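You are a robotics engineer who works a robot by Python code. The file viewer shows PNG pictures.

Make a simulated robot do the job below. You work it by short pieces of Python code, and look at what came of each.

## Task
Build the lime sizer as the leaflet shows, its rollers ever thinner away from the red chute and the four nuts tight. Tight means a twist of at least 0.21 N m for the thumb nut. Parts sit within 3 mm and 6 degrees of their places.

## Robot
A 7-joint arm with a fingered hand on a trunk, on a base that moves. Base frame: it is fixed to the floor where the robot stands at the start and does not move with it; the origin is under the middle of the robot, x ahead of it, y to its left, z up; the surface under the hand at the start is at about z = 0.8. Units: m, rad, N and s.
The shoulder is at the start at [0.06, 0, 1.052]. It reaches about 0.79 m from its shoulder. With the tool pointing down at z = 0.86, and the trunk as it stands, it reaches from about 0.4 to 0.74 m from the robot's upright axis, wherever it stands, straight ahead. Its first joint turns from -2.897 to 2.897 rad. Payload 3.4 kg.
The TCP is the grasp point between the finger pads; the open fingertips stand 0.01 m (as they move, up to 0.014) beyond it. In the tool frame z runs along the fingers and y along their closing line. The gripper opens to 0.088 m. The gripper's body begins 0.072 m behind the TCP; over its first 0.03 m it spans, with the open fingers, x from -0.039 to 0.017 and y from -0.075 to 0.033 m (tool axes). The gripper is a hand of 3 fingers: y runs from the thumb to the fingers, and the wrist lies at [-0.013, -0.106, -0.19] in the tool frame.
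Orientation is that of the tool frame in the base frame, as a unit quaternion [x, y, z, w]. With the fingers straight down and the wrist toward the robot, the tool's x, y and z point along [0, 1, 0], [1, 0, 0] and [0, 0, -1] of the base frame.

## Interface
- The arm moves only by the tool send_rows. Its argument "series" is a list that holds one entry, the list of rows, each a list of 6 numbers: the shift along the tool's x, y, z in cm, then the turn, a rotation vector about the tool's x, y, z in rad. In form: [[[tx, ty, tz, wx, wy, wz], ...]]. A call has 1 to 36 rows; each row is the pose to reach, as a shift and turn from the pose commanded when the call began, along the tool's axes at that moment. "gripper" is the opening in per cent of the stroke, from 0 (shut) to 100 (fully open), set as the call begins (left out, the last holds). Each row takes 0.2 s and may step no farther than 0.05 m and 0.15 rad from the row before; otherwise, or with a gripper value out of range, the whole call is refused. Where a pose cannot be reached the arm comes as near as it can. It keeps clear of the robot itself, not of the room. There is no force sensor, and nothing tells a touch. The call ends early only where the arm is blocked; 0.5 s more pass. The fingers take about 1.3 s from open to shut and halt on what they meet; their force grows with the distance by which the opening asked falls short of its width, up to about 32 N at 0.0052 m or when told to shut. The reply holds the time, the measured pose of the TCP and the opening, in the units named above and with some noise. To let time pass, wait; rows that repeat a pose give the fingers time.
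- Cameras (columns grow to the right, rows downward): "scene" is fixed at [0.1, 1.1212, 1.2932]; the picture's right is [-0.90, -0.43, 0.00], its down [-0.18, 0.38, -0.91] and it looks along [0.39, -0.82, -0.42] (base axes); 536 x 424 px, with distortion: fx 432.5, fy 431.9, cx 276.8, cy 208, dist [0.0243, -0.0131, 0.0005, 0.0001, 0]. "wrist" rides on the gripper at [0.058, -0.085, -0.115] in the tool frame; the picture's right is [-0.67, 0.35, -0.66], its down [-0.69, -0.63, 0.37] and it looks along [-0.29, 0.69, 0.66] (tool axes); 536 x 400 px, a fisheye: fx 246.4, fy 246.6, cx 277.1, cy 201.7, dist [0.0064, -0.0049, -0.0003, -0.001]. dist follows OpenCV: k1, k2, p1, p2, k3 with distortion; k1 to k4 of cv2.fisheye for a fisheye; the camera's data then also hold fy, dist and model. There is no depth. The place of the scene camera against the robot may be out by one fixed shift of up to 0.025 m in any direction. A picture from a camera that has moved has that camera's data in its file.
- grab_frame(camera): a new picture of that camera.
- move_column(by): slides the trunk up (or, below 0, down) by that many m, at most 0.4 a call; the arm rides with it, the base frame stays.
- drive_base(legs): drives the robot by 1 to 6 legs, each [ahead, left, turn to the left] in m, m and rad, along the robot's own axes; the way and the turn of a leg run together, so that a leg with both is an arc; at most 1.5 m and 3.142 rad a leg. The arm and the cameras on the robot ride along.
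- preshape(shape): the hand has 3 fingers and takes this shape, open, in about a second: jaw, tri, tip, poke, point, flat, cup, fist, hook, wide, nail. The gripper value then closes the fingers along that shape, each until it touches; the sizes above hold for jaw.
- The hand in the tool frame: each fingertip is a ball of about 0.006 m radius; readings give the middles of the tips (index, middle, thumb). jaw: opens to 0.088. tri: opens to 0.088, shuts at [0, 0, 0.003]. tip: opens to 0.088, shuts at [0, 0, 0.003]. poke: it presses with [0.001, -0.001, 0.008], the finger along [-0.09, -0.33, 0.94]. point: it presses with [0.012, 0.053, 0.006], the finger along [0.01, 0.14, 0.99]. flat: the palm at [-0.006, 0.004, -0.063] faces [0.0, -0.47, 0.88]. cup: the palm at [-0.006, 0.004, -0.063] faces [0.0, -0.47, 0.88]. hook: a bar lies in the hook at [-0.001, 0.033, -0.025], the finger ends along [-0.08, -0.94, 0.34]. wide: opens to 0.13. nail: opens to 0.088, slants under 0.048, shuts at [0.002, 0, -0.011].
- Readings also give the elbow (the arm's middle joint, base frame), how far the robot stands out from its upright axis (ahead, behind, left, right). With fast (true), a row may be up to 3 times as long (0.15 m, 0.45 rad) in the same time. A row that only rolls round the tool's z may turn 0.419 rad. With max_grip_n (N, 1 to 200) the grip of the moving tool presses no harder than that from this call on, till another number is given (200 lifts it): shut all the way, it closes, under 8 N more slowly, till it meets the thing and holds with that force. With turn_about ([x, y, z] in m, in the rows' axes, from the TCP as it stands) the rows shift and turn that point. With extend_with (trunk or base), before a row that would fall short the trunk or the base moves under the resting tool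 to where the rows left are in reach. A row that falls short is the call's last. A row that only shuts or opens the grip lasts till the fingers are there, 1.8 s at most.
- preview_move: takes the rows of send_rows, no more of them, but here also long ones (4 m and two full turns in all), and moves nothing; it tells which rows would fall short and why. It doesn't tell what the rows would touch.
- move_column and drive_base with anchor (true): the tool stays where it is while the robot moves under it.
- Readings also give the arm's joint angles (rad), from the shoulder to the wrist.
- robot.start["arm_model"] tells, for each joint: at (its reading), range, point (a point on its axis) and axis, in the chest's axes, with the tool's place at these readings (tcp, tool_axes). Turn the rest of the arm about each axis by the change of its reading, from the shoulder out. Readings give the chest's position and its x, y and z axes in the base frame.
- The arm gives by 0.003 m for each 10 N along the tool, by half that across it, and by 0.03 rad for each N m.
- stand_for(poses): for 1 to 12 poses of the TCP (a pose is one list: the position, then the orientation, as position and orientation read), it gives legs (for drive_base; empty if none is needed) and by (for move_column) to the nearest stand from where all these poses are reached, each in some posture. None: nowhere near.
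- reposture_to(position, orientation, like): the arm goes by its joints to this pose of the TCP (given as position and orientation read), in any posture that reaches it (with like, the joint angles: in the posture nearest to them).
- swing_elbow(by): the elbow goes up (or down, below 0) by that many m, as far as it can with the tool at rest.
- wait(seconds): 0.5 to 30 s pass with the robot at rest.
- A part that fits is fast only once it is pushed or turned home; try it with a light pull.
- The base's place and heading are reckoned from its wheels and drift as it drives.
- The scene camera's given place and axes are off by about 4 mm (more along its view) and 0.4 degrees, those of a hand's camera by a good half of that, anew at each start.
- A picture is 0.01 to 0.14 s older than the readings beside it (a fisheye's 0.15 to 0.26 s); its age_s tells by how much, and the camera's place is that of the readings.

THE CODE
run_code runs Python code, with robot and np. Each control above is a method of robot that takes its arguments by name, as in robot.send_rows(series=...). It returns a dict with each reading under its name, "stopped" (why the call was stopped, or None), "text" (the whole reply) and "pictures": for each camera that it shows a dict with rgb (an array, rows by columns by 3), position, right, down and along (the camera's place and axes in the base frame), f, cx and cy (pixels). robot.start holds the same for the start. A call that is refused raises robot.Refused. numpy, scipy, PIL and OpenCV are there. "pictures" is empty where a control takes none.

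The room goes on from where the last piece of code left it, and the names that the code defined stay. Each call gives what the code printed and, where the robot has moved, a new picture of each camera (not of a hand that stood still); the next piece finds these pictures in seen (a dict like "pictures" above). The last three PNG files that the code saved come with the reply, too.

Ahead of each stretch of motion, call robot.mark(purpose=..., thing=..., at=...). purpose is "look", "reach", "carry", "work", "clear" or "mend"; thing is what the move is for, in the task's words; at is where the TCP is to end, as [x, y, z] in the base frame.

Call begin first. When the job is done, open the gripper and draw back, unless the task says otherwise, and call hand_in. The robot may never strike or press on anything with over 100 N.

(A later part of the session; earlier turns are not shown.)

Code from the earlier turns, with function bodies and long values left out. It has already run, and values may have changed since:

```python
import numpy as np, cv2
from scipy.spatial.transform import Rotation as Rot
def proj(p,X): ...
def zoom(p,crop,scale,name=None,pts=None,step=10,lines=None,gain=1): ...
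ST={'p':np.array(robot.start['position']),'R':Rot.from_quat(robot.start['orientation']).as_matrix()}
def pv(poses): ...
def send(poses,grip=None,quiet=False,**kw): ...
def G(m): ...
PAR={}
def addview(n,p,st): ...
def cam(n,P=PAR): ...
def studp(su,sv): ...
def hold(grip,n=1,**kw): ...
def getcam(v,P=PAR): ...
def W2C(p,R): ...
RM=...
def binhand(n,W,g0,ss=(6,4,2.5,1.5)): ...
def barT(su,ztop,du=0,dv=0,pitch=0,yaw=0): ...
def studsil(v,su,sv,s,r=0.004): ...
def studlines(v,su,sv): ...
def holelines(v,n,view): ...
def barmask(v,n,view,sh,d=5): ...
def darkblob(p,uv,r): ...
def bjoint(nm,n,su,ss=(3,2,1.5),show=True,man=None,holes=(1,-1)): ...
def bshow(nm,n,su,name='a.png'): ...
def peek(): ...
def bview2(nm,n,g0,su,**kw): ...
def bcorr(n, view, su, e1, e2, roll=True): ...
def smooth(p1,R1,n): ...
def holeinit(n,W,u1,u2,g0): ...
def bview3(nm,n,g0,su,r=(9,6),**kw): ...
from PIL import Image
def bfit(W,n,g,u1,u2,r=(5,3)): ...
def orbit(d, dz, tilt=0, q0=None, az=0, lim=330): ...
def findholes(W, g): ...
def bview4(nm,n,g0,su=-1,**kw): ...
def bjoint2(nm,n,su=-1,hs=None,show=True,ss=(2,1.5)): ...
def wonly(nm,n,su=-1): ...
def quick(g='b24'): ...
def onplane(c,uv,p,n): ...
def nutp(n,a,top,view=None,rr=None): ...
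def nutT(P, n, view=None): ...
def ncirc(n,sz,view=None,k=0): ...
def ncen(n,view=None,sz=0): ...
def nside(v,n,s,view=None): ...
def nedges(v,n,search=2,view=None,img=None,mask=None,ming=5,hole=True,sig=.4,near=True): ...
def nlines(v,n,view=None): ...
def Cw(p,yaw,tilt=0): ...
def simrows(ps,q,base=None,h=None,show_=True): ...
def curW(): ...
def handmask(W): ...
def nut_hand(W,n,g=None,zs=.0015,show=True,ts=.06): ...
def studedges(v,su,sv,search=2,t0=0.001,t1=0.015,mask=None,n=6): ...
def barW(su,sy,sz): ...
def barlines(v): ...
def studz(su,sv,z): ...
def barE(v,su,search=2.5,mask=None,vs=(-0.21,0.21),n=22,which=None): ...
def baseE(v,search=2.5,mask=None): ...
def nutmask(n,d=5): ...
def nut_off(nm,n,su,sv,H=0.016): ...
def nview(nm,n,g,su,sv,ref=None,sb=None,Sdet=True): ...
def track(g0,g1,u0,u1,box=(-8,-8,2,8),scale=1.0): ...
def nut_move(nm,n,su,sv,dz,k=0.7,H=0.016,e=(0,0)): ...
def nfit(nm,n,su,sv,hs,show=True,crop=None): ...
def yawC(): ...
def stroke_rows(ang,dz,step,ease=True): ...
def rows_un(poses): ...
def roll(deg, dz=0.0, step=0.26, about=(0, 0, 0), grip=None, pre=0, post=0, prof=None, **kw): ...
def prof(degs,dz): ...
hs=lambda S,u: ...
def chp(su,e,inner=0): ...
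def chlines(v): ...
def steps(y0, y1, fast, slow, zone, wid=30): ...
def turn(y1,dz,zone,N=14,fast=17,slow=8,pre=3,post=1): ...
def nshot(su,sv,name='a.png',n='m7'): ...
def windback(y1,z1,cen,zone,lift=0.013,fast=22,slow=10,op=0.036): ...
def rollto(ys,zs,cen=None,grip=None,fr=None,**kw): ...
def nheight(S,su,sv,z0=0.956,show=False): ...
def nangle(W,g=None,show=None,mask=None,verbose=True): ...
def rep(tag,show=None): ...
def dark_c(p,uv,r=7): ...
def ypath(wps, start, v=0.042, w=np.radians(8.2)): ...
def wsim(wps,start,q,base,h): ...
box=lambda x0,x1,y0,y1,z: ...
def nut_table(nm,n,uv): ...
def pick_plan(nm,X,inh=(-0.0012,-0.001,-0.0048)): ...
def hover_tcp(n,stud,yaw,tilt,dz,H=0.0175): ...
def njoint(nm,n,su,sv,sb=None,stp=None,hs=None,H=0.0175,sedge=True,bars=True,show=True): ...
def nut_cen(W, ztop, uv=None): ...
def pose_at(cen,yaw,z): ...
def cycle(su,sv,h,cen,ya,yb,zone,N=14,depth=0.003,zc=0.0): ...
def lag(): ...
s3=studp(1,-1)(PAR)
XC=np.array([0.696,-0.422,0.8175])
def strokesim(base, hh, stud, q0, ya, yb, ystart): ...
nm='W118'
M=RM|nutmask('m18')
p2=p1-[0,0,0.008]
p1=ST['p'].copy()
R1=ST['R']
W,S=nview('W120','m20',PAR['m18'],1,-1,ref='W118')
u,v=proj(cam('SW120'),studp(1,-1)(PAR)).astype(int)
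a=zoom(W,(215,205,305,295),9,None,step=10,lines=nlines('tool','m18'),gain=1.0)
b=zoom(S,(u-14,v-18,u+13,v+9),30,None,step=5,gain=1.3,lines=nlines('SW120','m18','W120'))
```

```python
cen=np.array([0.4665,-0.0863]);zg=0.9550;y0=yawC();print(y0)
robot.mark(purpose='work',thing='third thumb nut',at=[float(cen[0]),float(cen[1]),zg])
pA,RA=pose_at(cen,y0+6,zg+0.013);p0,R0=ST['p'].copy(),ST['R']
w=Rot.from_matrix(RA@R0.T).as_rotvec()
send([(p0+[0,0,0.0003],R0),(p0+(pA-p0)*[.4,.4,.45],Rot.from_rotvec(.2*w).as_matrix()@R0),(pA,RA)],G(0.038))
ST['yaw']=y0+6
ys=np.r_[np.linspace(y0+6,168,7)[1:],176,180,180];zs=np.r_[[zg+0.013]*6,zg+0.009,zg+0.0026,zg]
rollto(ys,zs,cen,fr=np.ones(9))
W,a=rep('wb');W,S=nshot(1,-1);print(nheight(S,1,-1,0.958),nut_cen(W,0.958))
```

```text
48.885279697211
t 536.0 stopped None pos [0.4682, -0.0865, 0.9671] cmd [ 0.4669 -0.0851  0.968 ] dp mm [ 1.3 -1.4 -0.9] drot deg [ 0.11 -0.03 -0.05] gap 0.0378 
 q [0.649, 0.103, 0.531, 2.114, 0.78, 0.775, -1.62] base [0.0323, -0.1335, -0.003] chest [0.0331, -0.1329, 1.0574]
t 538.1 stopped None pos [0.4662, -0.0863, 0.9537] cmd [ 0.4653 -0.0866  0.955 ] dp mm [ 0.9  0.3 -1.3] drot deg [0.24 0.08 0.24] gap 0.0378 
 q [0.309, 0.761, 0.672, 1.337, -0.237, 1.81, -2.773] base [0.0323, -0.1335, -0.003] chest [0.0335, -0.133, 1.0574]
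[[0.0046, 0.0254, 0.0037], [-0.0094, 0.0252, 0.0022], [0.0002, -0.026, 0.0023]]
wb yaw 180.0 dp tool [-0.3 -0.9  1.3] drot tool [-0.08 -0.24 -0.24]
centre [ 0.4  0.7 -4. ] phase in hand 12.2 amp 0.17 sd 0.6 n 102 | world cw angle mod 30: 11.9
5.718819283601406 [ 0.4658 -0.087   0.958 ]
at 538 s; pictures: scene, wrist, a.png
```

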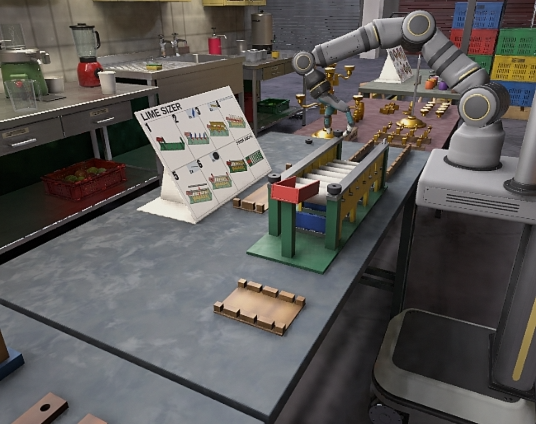

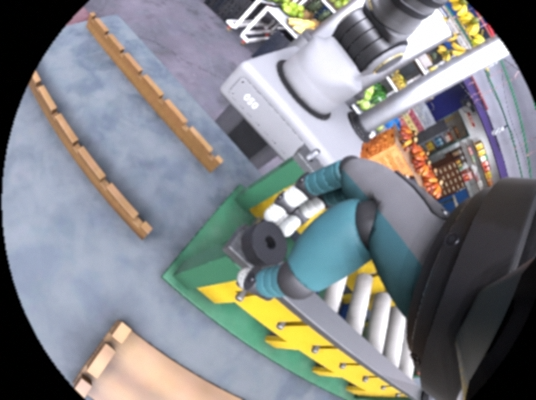

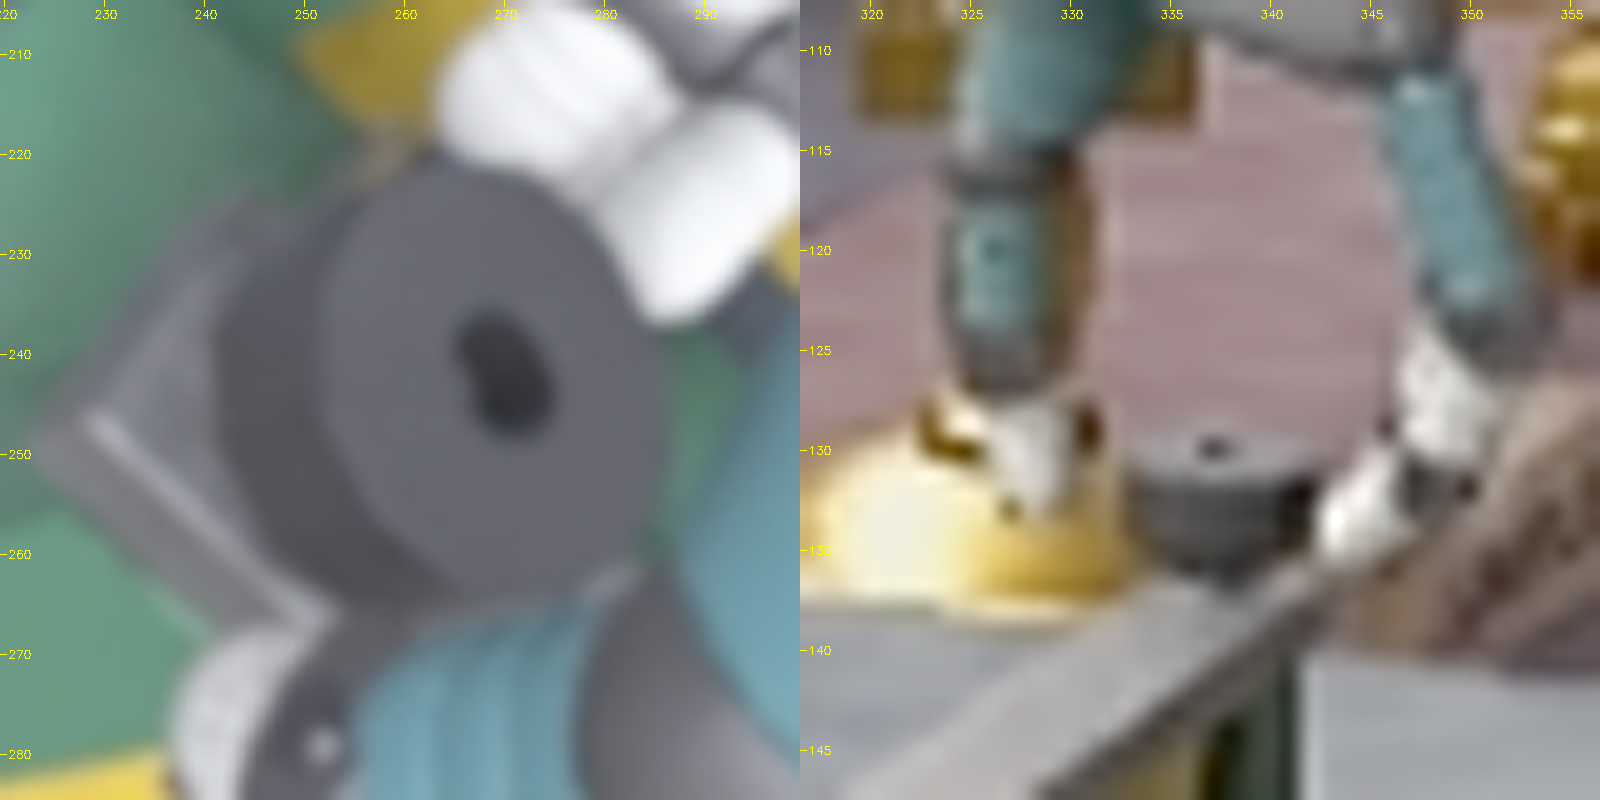

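```python
def turn2(y1,dz,zone,cen,N=14,fast=20,slow=8.5,pre=3,push=0.0):
    y0=ST['yaw'];z0=ST['p'][2];ys=steps(y0,y1,fast,slow,zone);zs=z0-dz*(ys-y0)/(y1-y0)-push*np.minimum(1,(y0-ys)/20)
    return rollto(np.r_[[y0]*pre,ys],np.r_[[z0]*pre,zs],cen,grip=0,fr=np.ones(pre+len(ys)),max_grip_n=N)
cen=np.array([0.4658,-0.0868]);h3=[5.72]
print(len(steps(180,-158,20,8.5,2)))
turn2(-158,1.25e-3*338/360,2,cen,push=0.001)
print(np.round(lag(),4));W,S=nshot(1,-1);h=nheight(S,1,-1,0.956);h3.append(h);print(h3,nut_cen(W,0.957));rep('s1')
```

```text
21
t 544.2 stopped None pos [0.4654, -0.0872, 0.9518] cmd [ 0.4648 -0.0875  0.9528] dp mm [ 0.6  0.3 -1. ] drot deg [-0.41  0.   -0.08] gap 0.0196 
 q [2.187, -1.091, 1.831, 1.384, 0.607, 1.916, 2.379] base [0.0323, -0.1335, -0.003] chest [0.0326, -0.1329, 1.0562]
[[0.0062, 0.0161, 0.0035], [-0.0098, 0.0156, 0.0033], [-0.0015, -0.0187, 0.0024]]
[ 0.079  -0.0015  0.0062 -0.0098  0.0196]
[5.72, np.float64(4.643427331481598)] [ 0.4658 -0.0867  0.957 ]
s1 yaw -158.0 dp tool [-0.1 -0.7  1. ] drot tool [-0.16  0.38  0.08]
centre [-0.2 -0.2 -4.5] phase in hand 5.7 amp 0.13 sd 0.9 n 98 | world cw angle mod 30: 13.8
at 544 s; pictures: scene, wrist, a.png
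```

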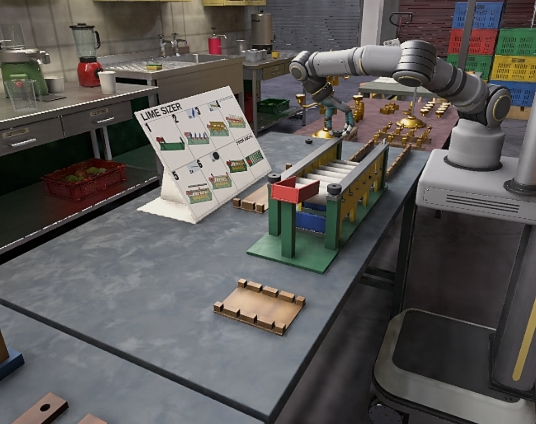

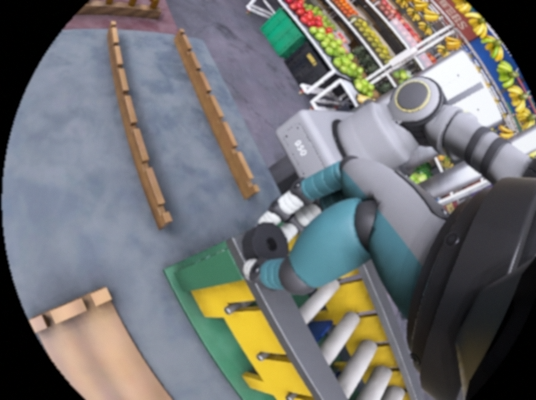

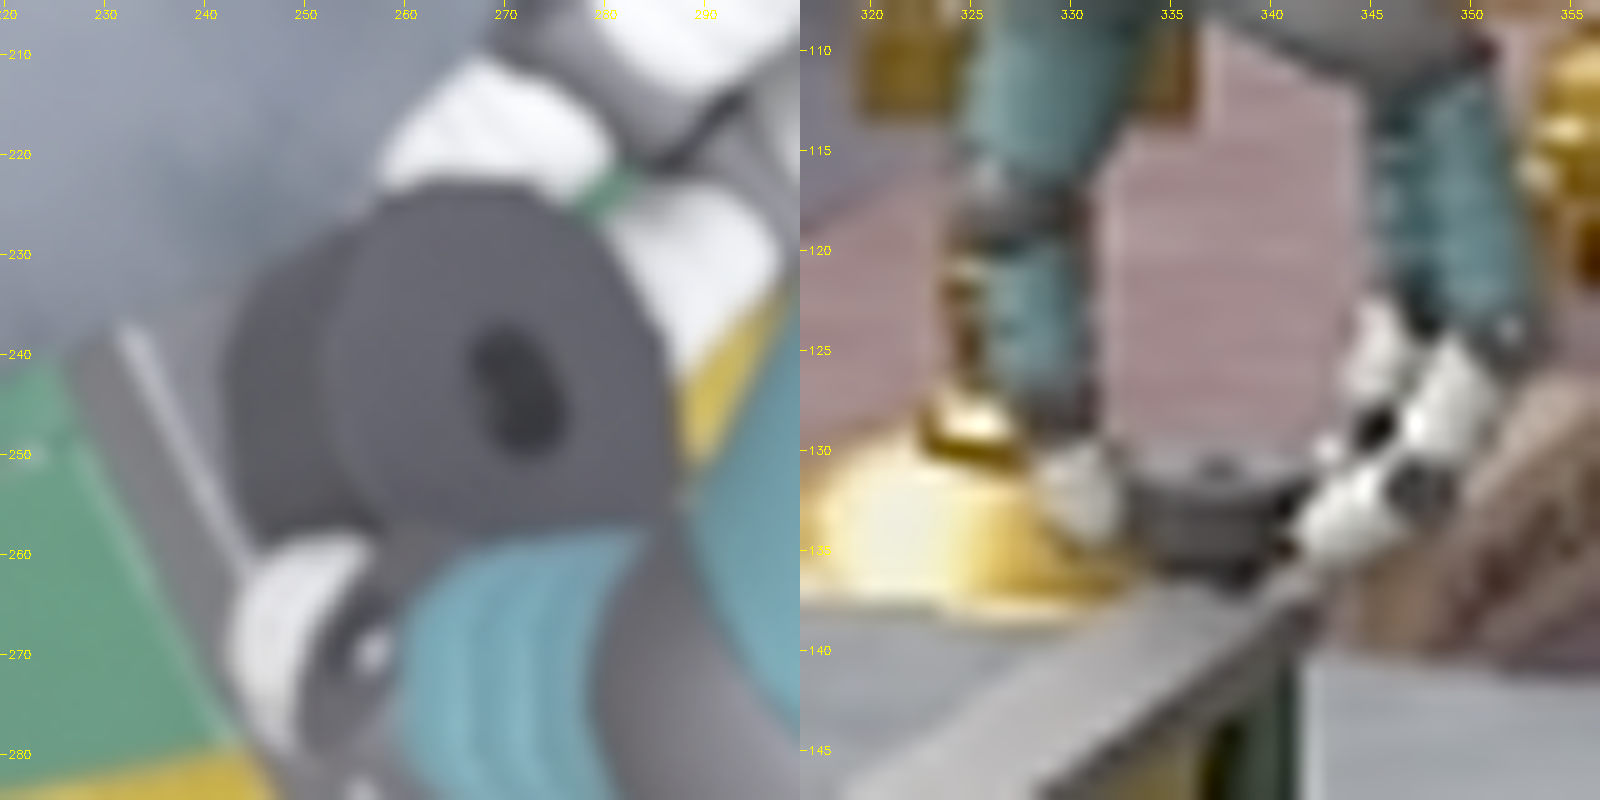

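```python
zg=0.9550-0.0012
windback(180,zg,cen,2,slow=10)
turn(-158,1.25e-3*338/360,2,N=14,fast=20,slow=8.5,post=0)
print(np.round(lag(),4));W,S=nshot(1,-1);h=nheight(S,1,-1,0.955);h3.append(h);print(h3,nut_cen(W,0.956));rep('s2')
```

```text
t 550.2 stopped None pos [0.4658, -0.0872, 0.9522] cmd [ 0.4646 -0.0871  0.9538] dp mm [ 1.2 -0.1 -1.6] drot deg [-0.   -0.16  0.  ] gap 0.0358 
 q [0.094, 0.677, 0.328, 1.349, -0.068, 1.778, -2.908] base [0.0323, -0.1336, -0.003] chest [0.0329, -0.1328, 1.0556]
[[0.0053, 0.0239, 0.0027], [-0.009, 0.024, 0.0023], [-0.0007, -0.0252, 0.0017]]
t 556.0 stopped None pos [0.4659, -0.0879, 0.9526] cmd [ 0.4648 -0.0875  0.9526] dp mm [ 1.1 -0.4 -0. ] drot deg [-0.03  0.16 -0.14] gap 0.0204 
 q [-0.138, 0.637, 0.101, 1.382, -0.152, 1.766, 3.012] base [0.0323, -0.1335, -0.003] chest [0.0324, -0.1326, 1.057]
[[0.0049, 0.017, 0.003], [-0.0102, 0.0152, 0.004], [-0.0001, -0.0177, 0.0018]]
[ 0.1432 -0.0001  0.0049 -0.0102  0.0204]
[5.72, np.float64(4.643427331481598), np.float64(3.5411978066418603)] [ 0.464  -0.0864  0.956 ]
s2 yaw -158.0 dp tool [ 0.8 -0.9  0. ] drot tool [-0.16 -0.03  0.14]
centre [-1.   0.1 -4. ] phase in hand -12.4 amp 0.18 sd 0.7 n 92 | world cw angle mod 30: 25.7
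at 556 s; pictures: scene, wrist, a.png
```

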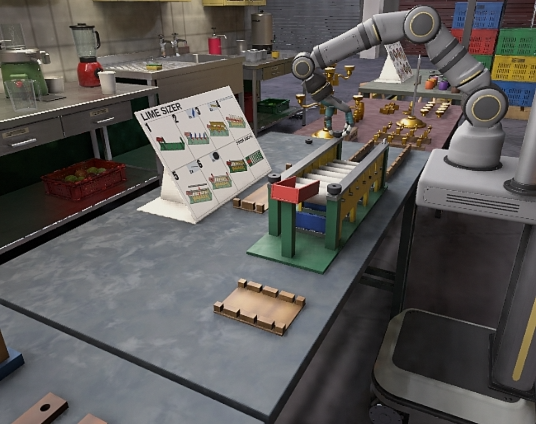

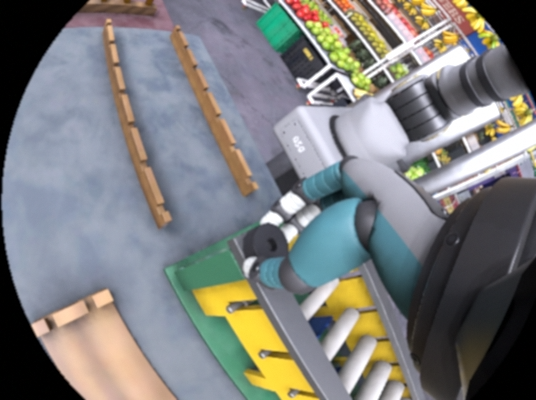

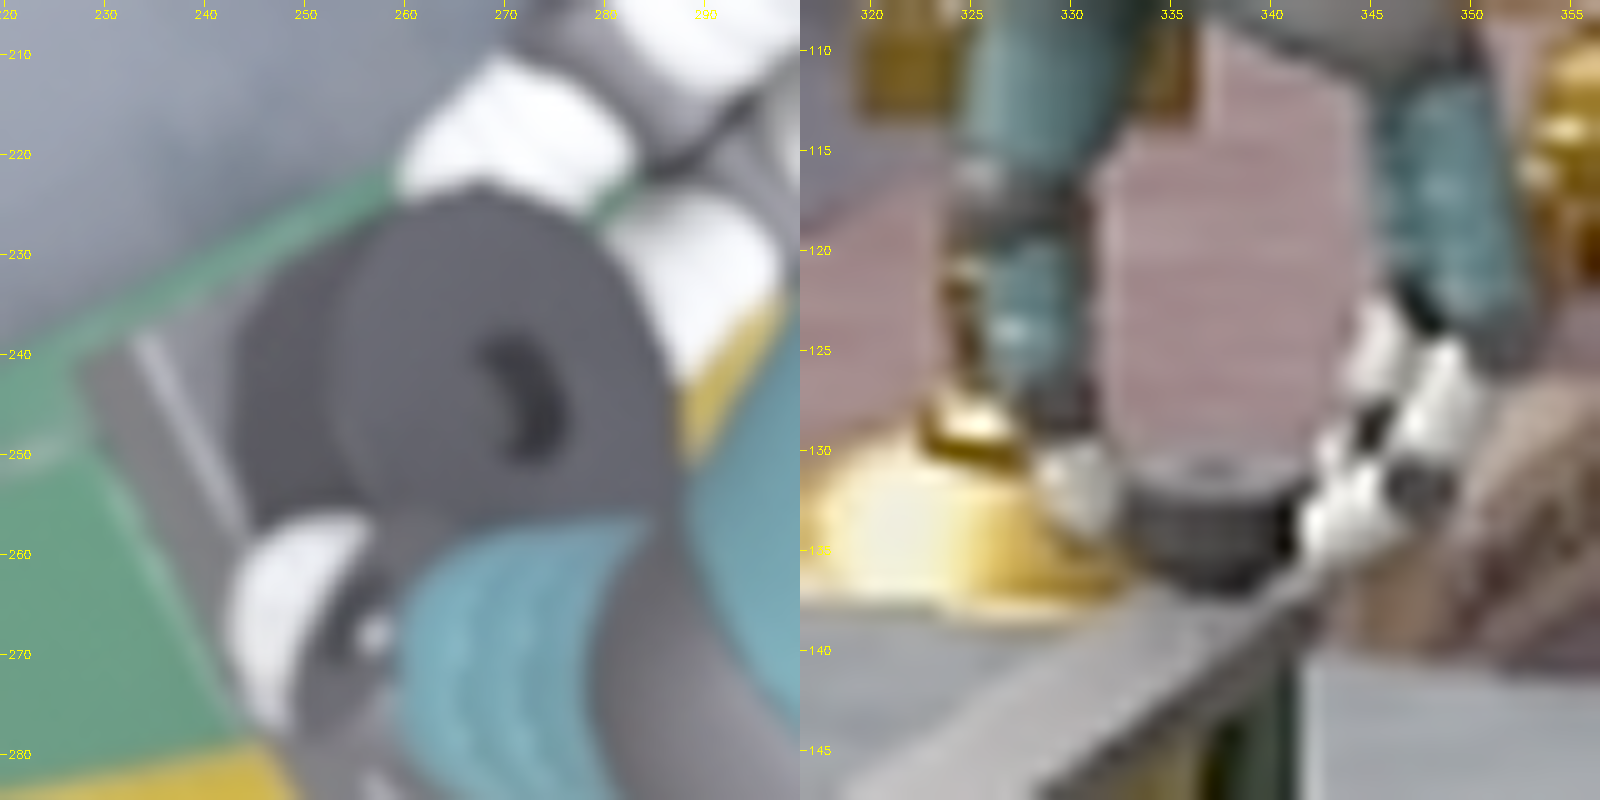

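```python
zg=0.9550-0.0024
windback(178,zg,cen,2,slow=10)
turn(-156,1.25e-3*334/360,2,N=14,fast=20,slow=8.5,post=0)
print(np.round(lag(),4));W,S=nshot(1,-1);h=nheight(S,1,-1,0.954);h3.append(h);print(h3,nut_cen(W,0.955));rep('s3')
```

```text
t 562.0 stopped None pos [0.464, -0.0867, 0.9554] cmd [ 0.4646 -0.0871  0.9526] dp mm [-0.6  0.4  2.8] drot deg [0.25 0.24 0.06] gap 0.0351 
 q [-0.105, 0.653, 0.021, 1.349, 0.086, 1.782, -2.998] base [0.0323, -0.1335, -0.003] chest [0.0326, -0.1339, 1.0557]
[[0.0051, 0.0235, 0.0042], [-0.0087, 0.0237, 0.0042], [0.0002, -0.0248, 0.0017]]
t 568.1 stopped None pos [0.4644, -0.0884, 0.9515] cmd [ 0.4648 -0.0876  0.9514] dp mm [-0.4 -0.8  0.1] drot deg [ 0.03 -0.16  0.08] gap 0.0195 
 q [-0.093, 0.632, 0.176, 1.4, -0.201, 1.759, 3.012] base [0.0323, -0.1335, -0.003] chest [0.0323, -0.1337, 1.056]
[[0.0059, 0.0152, 0.0034], [-0.0107, 0.014, 0.0045], [-0.0018, -0.0189, 0.0019]]
[-0.082  -0.0018  0.0059 -0.0107  0.0195]
[5.72, np.float64(4.643427331481598), np.float64(3.5411978066418603), np.float64(2.758689368762557)] [ 0.4631 -0.0859  0.955 ]
s3 yaw -156.0 dp tool [ 0.6  0.7 -0.1] drot tool [ 0.16  0.03 -0.08]
centre [-1.6 -1.1 -3.9] phase in hand -10.7 amp 0.08 sd 1.4 n 90 | world cw angle mod 30: 25.2
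at 568 s; pictures: scene, wrist, a.png
```

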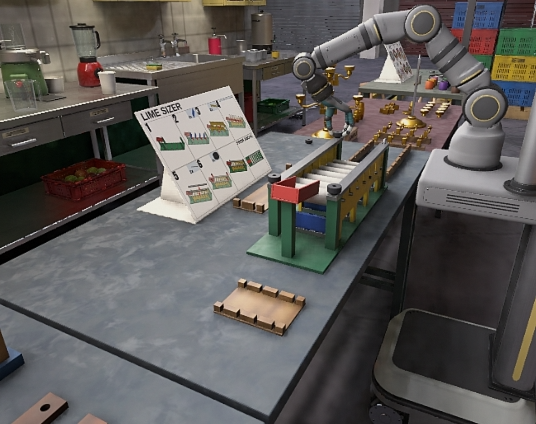

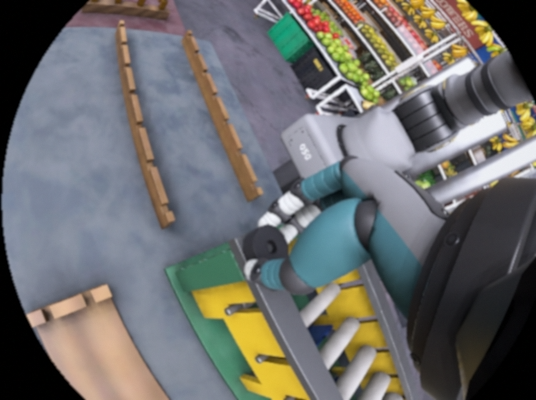

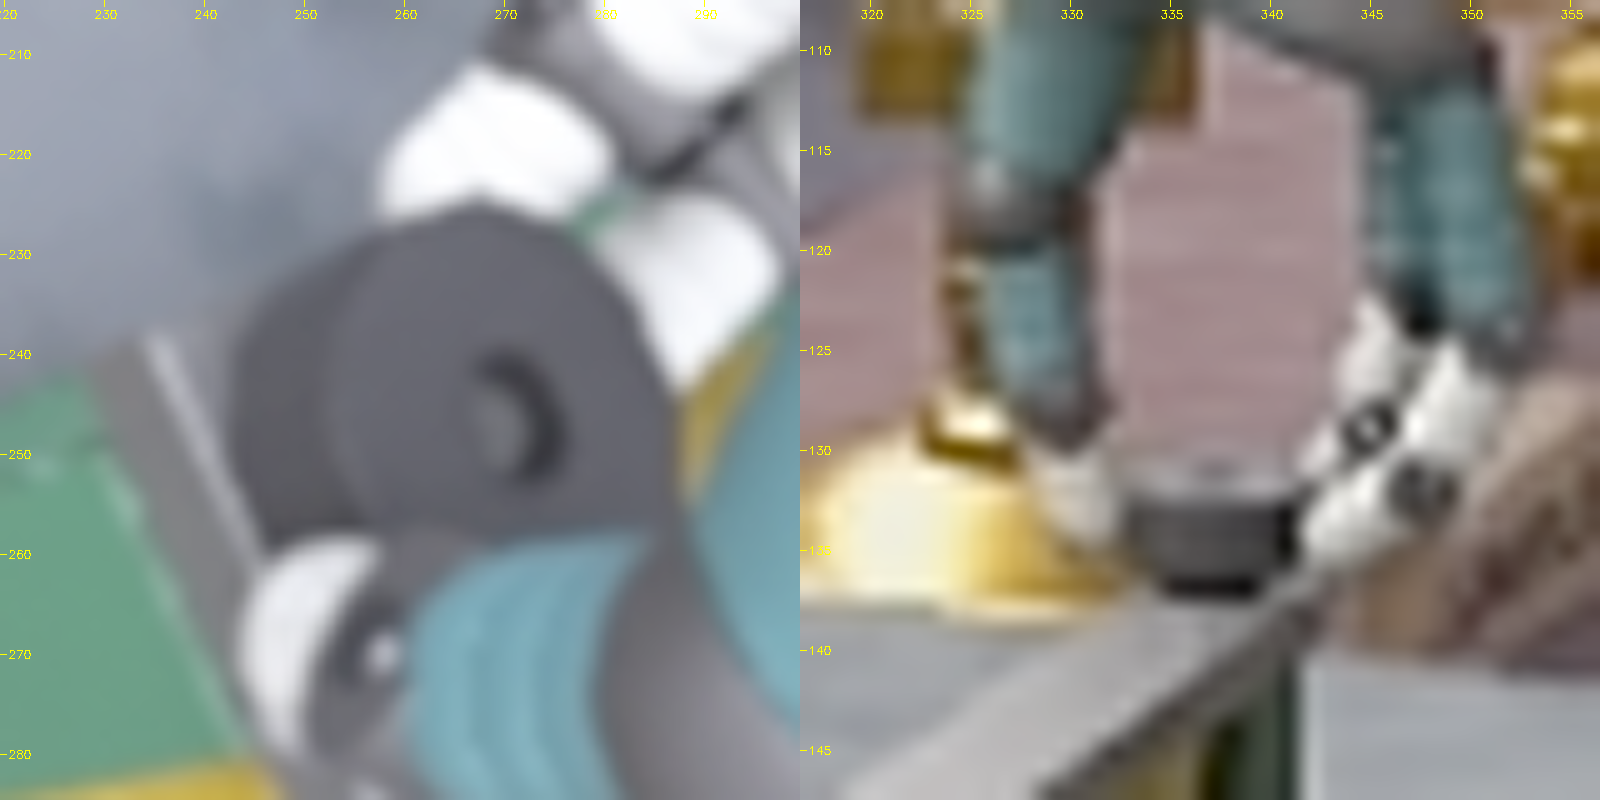

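```python
zg=0.9550-0.0036;cen=np.array([0.4655,-0.0868])
windback(90,zg,cen,2,slow=10)
turn(-25,1.25e-3*115/360,2,N=14,fast=20,slow=8.5,post=0)
print(np.round(lag(),4));W,S=nshot(1,-1);rep('s4')
```

```text
t 573.3 stopped None pos [0.4663, -0.0864, 0.9507] cmd [ 0.4652 -0.0856  0.9514] dp mm [ 1.1 -0.8 -0.7] drot deg [ 0.23 -0.11  0.11] gap 0.0358 
 q [-0.347, 0.382, -0.572, 1.855, 0.883, 1.286, -2.194] base [0.0323, -0.1336, -0.003] chest [0.0324, -0.134, 1.0555]
[[0.0051, 0.0229, 0.0039], [-0.0088, 0.0229, 0.0032], [-0.0001, -0.0246, 0.0034]]
t 576.9 stopped None pos [0.4688, -0.0864, 0.9509] cmd [ 0.4667 -0.087   0.951 ] dp mm [ 2.1  0.6 -0.1] drot deg [0.19 0.12 0.35] gap 0.0199 
 q [-0.159, -0.03, 0.126, 2.309, -0.894, 0.52, 1.429] base [0.0323, -0.1335, -0.003] chest [0.0317, -0.1322, 1.0566]
[[0.0047, 0.0153, 0.0041], [-0.0084, 0.0151, 0.0025], [-0.0013, -0.02, 0.003]]
[-0.3466 -0.0013  0.0047 -0.0084  0.0199]
s4 yaw -25.0 dp tool [1.4 1.6 0.1] drot tool [ 0.19  0.12 -0.35]
centre [-0.5 -0.7 -4.5] phase in hand -6.5 amp 0.10 sd 1.2 n 93 | world cw angle mod 30: 18.2
at 577 s; pictures: scene, wrist, a.png
```

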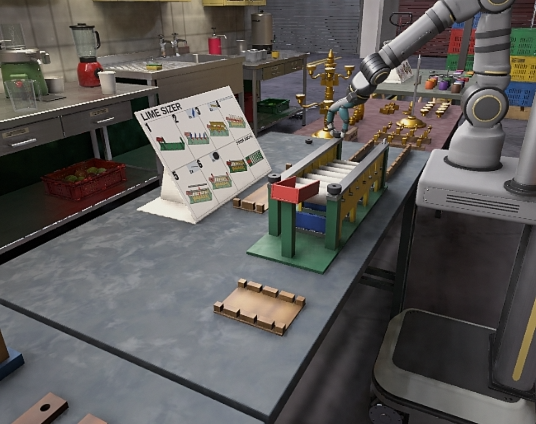

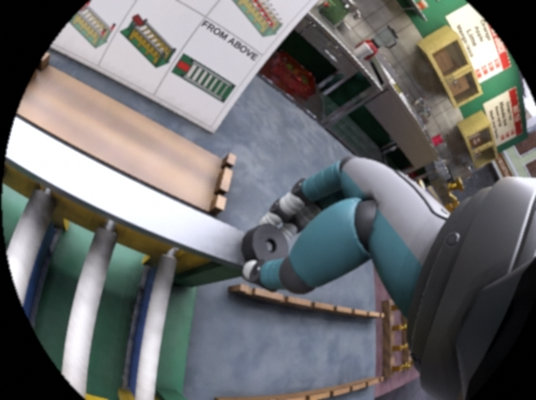

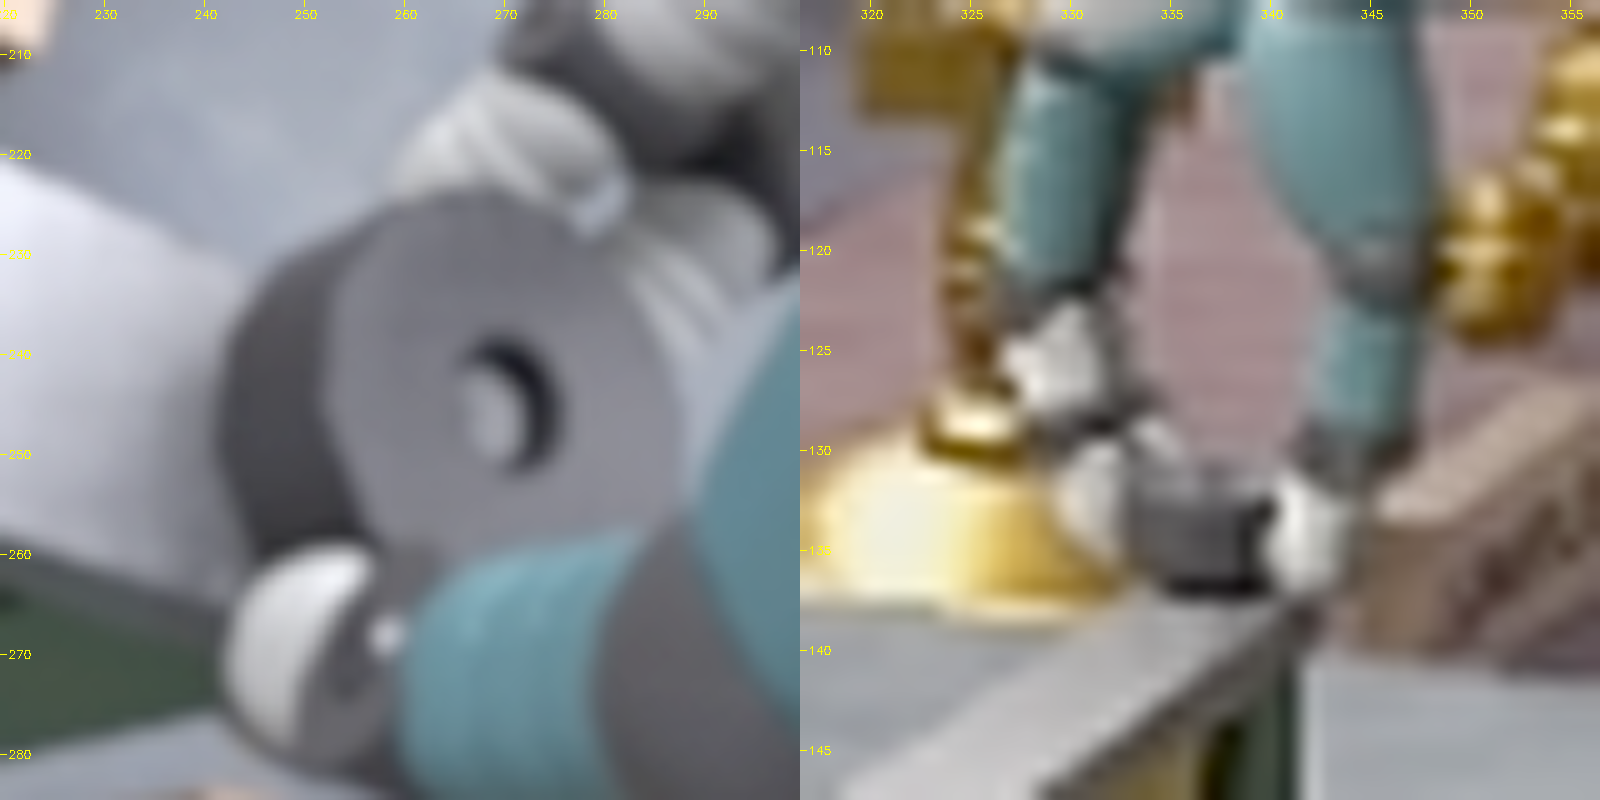

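```python
def snug(maxdeg,first=True,st=22):
    tot=0;log=[]
    while tot<maxdeg:
        y0=ST['yaw'];z=ST['p'][2];d=st
        ys=[y0-d/2,y0-d];ys=([y0] if first else [])+ys
        rollto(ys,[z]*len(ys),**(dict(grip=0,max_grip_n=200) if first else {}));first=False;tot+=d
        l=lag();log.append(l);print('   >>',ST['yaw'],np.round(l,4))
        if l[1]<-0.0035 or l[0]<-0.65:break
    return log
snug(110)
W,a=rep('sn',show='b.png')
```

```text
t 578.1 stopped None pos [0.4674, -0.0865, 0.95] cmd [ 0.4665 -0.0875  0.951 ] dp mm [ 0.9  1.  -1. ] drot deg [ 0.08 -0.21  0.18] gap 0.0149 
 q [-0.208, 0.073, 0.175, 2.192, -0.888, 0.824, 1.799] base [0.0324, -0.1335, -0.003] chest [0.0331, -0.1311, 1.0556]
[[0.0055, 0.0134, 0.0025], [-0.0084, 0.0151, 0.0025], [-0.0038, -0.0197, 0.0017]]
   >> -47.0 [-0.1773 -0.0038  0.0055 -0.0084  0.0149]
sn yaw -47.0 dp tool [ 1.3 -0.1  1. ] drot tool [-0.08  0.21 -0.18]
centre [-2.1 -0.6 -4.1] phase in hand 10.7 amp 0.15 sd 0.6 n 88 | world cw angle mod 30: 27.5
at 578 s; pictures: scene, wrist, b.png
```

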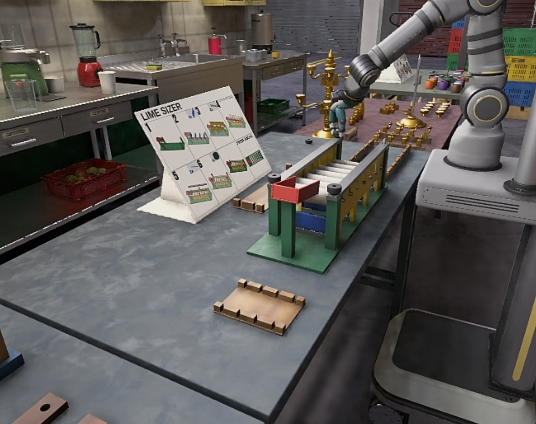

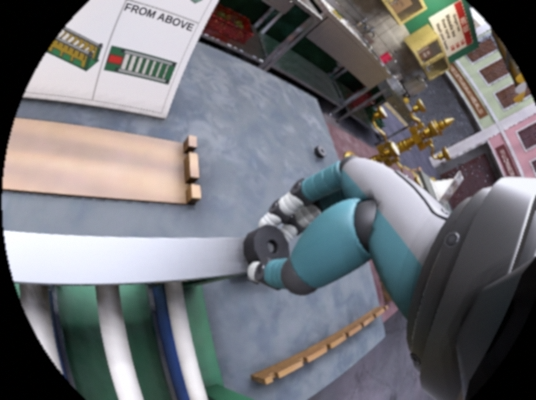

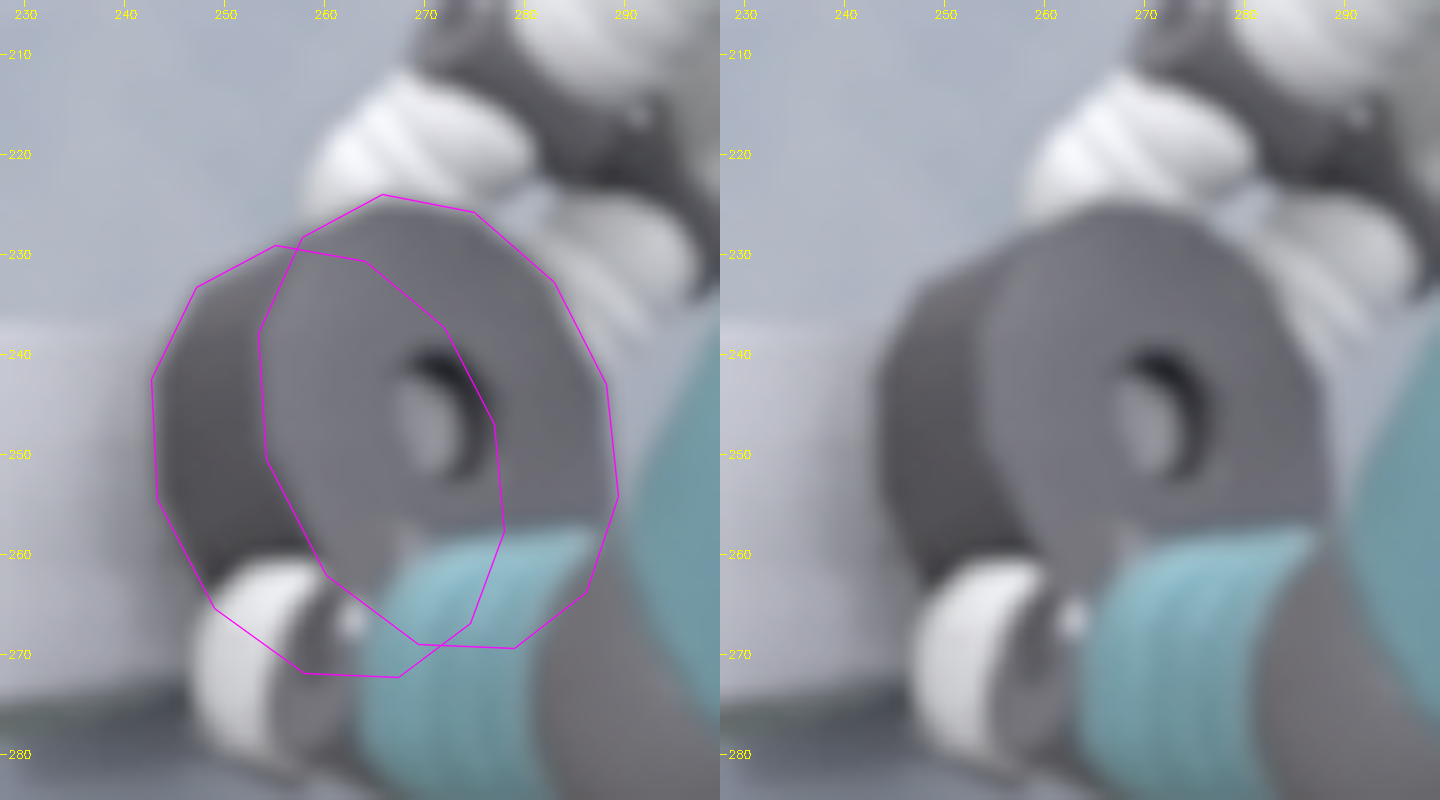

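```python
snug(20,first=False,st=20)
W,a=rep('sn',show='b.png')
```

```text
t 579.1 stopped None pos [0.4679, -0.087, 0.9499] cmd [ 0.4662 -0.0878  0.951 ] dp mm [ 1.7  0.8 -1.1] drot deg [ 0.05 -0.22  0.43] gap 0.015 
 q [-0.244, 0.195, 0.178, 2.04, -0.798, 1.073, 2.032] base [0.0323, -0.1336, -0.003] chest [0.0333, -0.1313, 1.0556]
[[0.0055, 0.0134, 0.0025], [-0.0084, 0.0151, 0.0025], [-0.0056, -0.0176, 0.0024]]
   >> -67.0 [-0.429  -0.0056  0.0055 -0.0084  0.015 ]
sn yaw -67.0 dp tool [ 1.8 -0.1  1.1] drot tool [-0.05  0.22 -0.43]
centre [-2.6 -0.5 -3.9] phase in hand 6.5 amp 0.17 sd 0.6 n 87 | world cw angle mod 30: 13.1
at 579 s; pictures: scene, wrist, b.png
```

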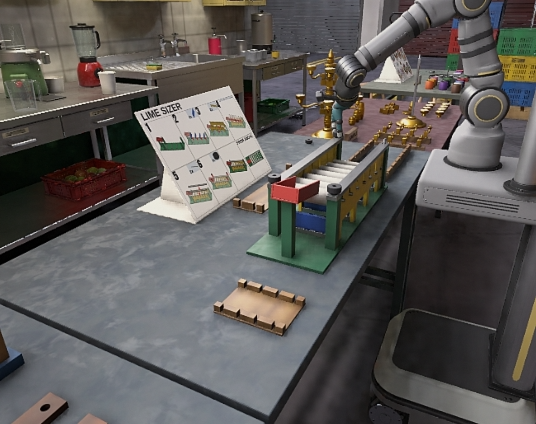

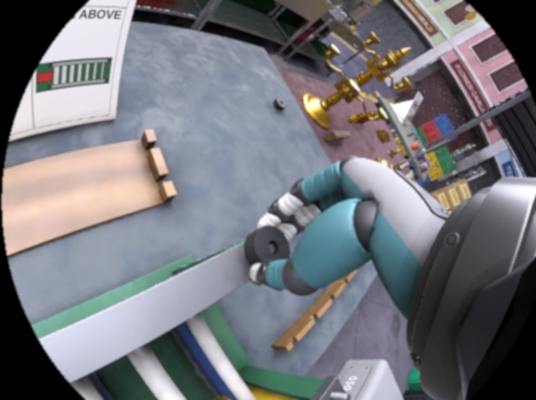

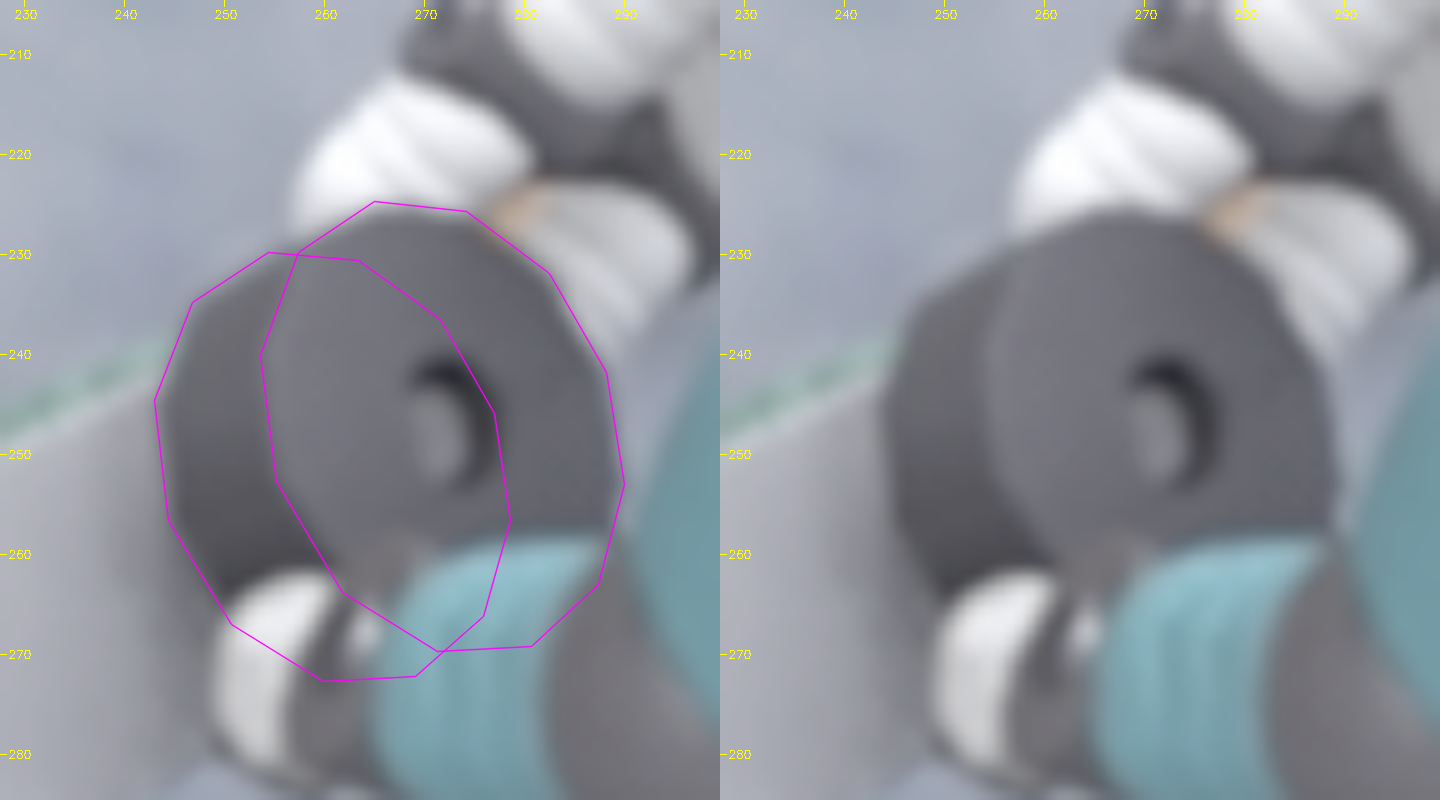

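```python
snug(20,first=False,st=20)
W,a=rep('sn',show='b.png')
```

```text
t 580.0 stopped None pos [0.4683, -0.0883, 0.9505] cmd [ 0.4659 -0.088   0.951 ] dp mm [ 2.4 -0.3 -0.5] drot deg [-0.23 -0.12  0.9 ] gap 0.0144 
 q [-0.269, 0.316, 0.155, 1.876, -0.682, 1.286, 2.234] base [0.0323, -0.1336, -0.003] chest [0.0336, -0.1314, 1.0556]
[[0.0055, 0.0134, 0.0025], [-0.0102, 0.0152, 0.003], [-0.0056, -0.0176, 0.0024]]
   >> -87.0 [-0.8985 -0.0056  0.0055 -0.0102  0.0144]
sn yaw -87.0 dp tool [2.4 0.5 0.5] drot tool [-0.23  0.11 -0.9 ]
centre [-2.5 -0.7 -4. ] phase in hand 3.6 amp 0.18 sd 0.6 n 88 | world cw angle mod 30: 29.7
at 580 s; pictures: scene, wrist, b.png
```

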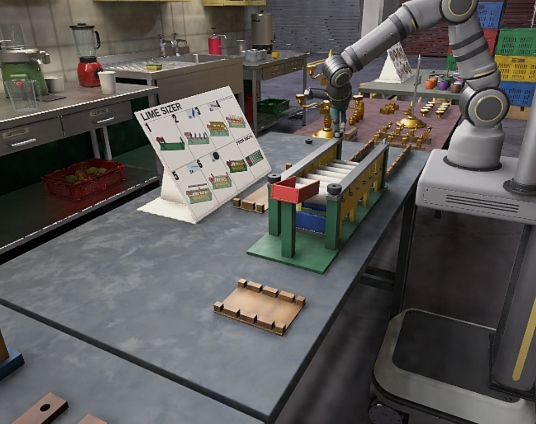

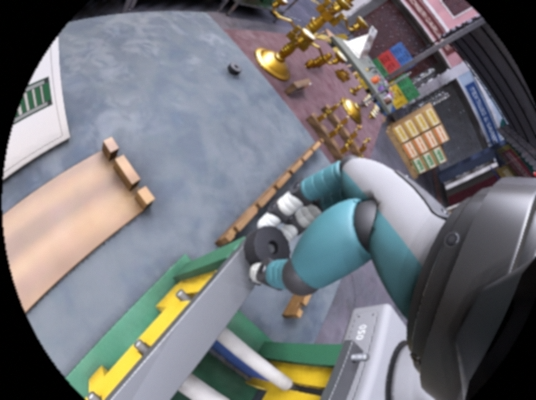

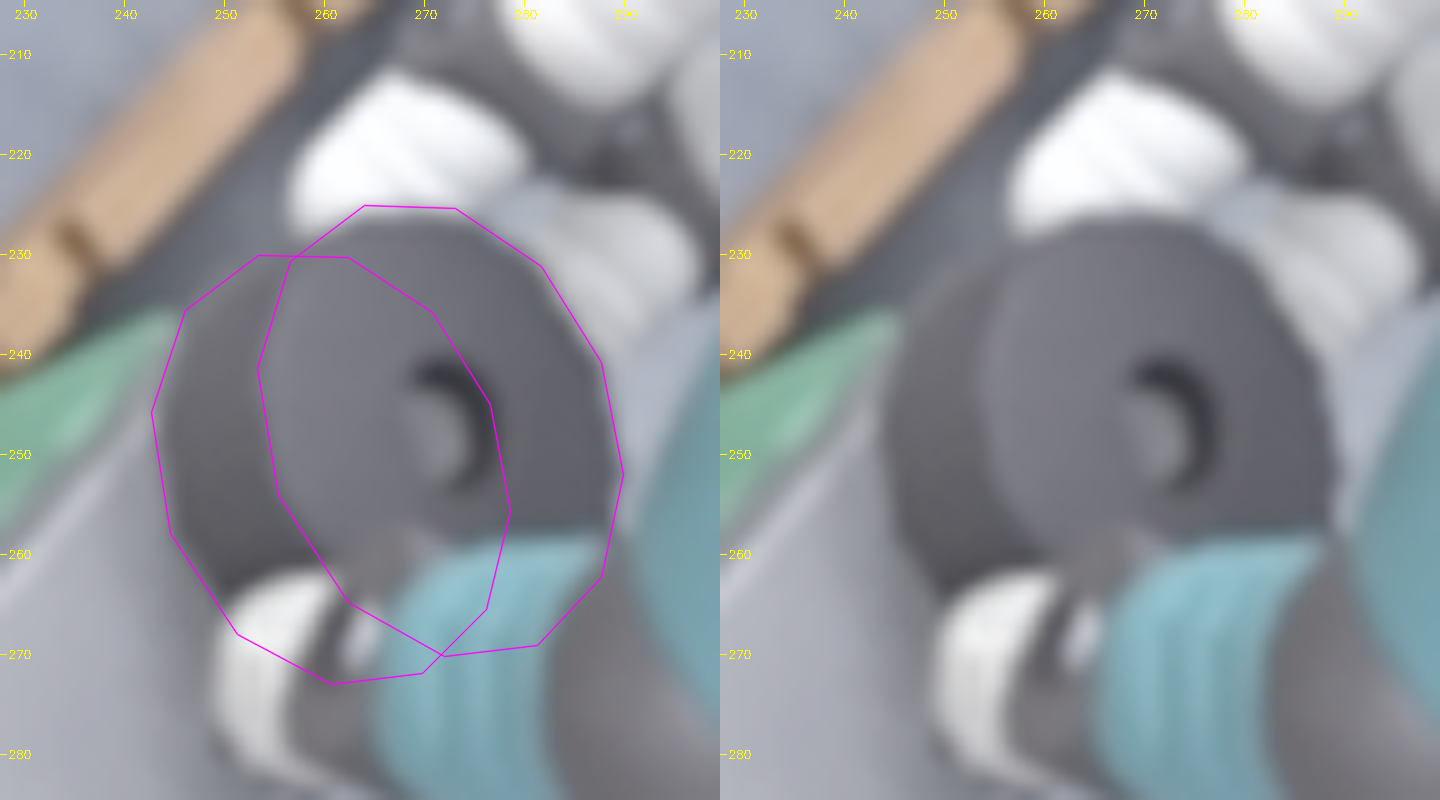

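```python
robot.mark(purpose='clear',thing='third thumb nut',at=[float(x) for x in ST['p']])
hold(G(0.043),1);W,a=rep('open')
addview('W121',W,8);u=proj(cam('W121'),XC);print(u)
zoom(W,(int(u[0])-20,int(u[1])-20,int(u[0])+20,int(u[1])+20),16,'a.png',step=5,gain=1.3)
p0,y0=curW();print(p0,y0)
wps=[(p0+[0,0,0.035],y0,0.018),(np.array([0.53,-0.17,1.0]),-62),(np.array([0.66,-0.38,0.92]),-30,0.04,1),(XC+[0.001,0,0.024],-26,0.024,3)]
ps=ypath(wps,(p0,y0));print(len(ps));Q=simrows(ps,ST['q']);print(np.round(Q[::2],2));print(pv(ps))
```

```text
t 581.3 stopped None pos [0.4671, -0.0893, 0.9514] cmd [ 0.4659 -0.088   0.951 ] dp mm [ 1.2 -1.3  0.4] drot deg [-0.    0.11 -0.14] gap 0.0424 
 q [-0.267, 0.318, 0.154, 1.873, -0.674, 1.295, 2.238] base [0.0323, -0.1336, -0.003] chest [0.0323, -0.1327, 1.0555]
open yaw -87.0 dp tool [ 1.2  1.4 -0.4] drot tool [ 0.   -0.11  0.14]
centre [-0.6 -1.9 -3.8] phase in hand -0.7 amp 0.19 sd 0.5 n 92 | world cw angle mod 30: 26.4
[226.2626  59.4862]
[ 0.4722 -0.0829  0.9496] -85.73918901976224
18
  q [ 0.64  1.17  0.35  0.88 -0.53  0.45  0.25] err 0.0001 step 0.21 margin [2.22 0.89 2.22 0.69 2.09 0.67 0.76] elbow zmin 1.13
[[-0.27  0.32  0.15  1.87 -0.67  1.3   2.24]
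 [-0.27  0.28  0.16  1.86 -0.66  1.33  2.21]
 [-0.2   0.22  0.13  1.86 -0.71  1.26  2.  ]
 [-0.06  0.2   0.07  1.87 -0.77  1.    1.65]
 [ 0.08  0.29  0.02  1.81 -0.77  0.74  1.38]
 [ 0.26  0.45  0.03  1.66 -0.68  0.55  1.04]
 [ 0.5   0.67  0.18  1.41 -0.55  0.47  0.63]
 [ 0.61  0.89  0.28  1.18 -0.52  0.46  0.41]
 [ 0.63  1.06  0.32  1.   -0.53  0.44  0.32]
 [ 0.64  1.17  0.35  0.88 -0.53  0.45  0.25]]
every row is in reach
fingertips at the last pose, as now bent (base frame): [[0.711, -0.439, 0.84], [0.704, -0.453, 0.839], [0.658, -0.42, 0.839]]
at 581 s; pictures: scene, wrist, a.png
```

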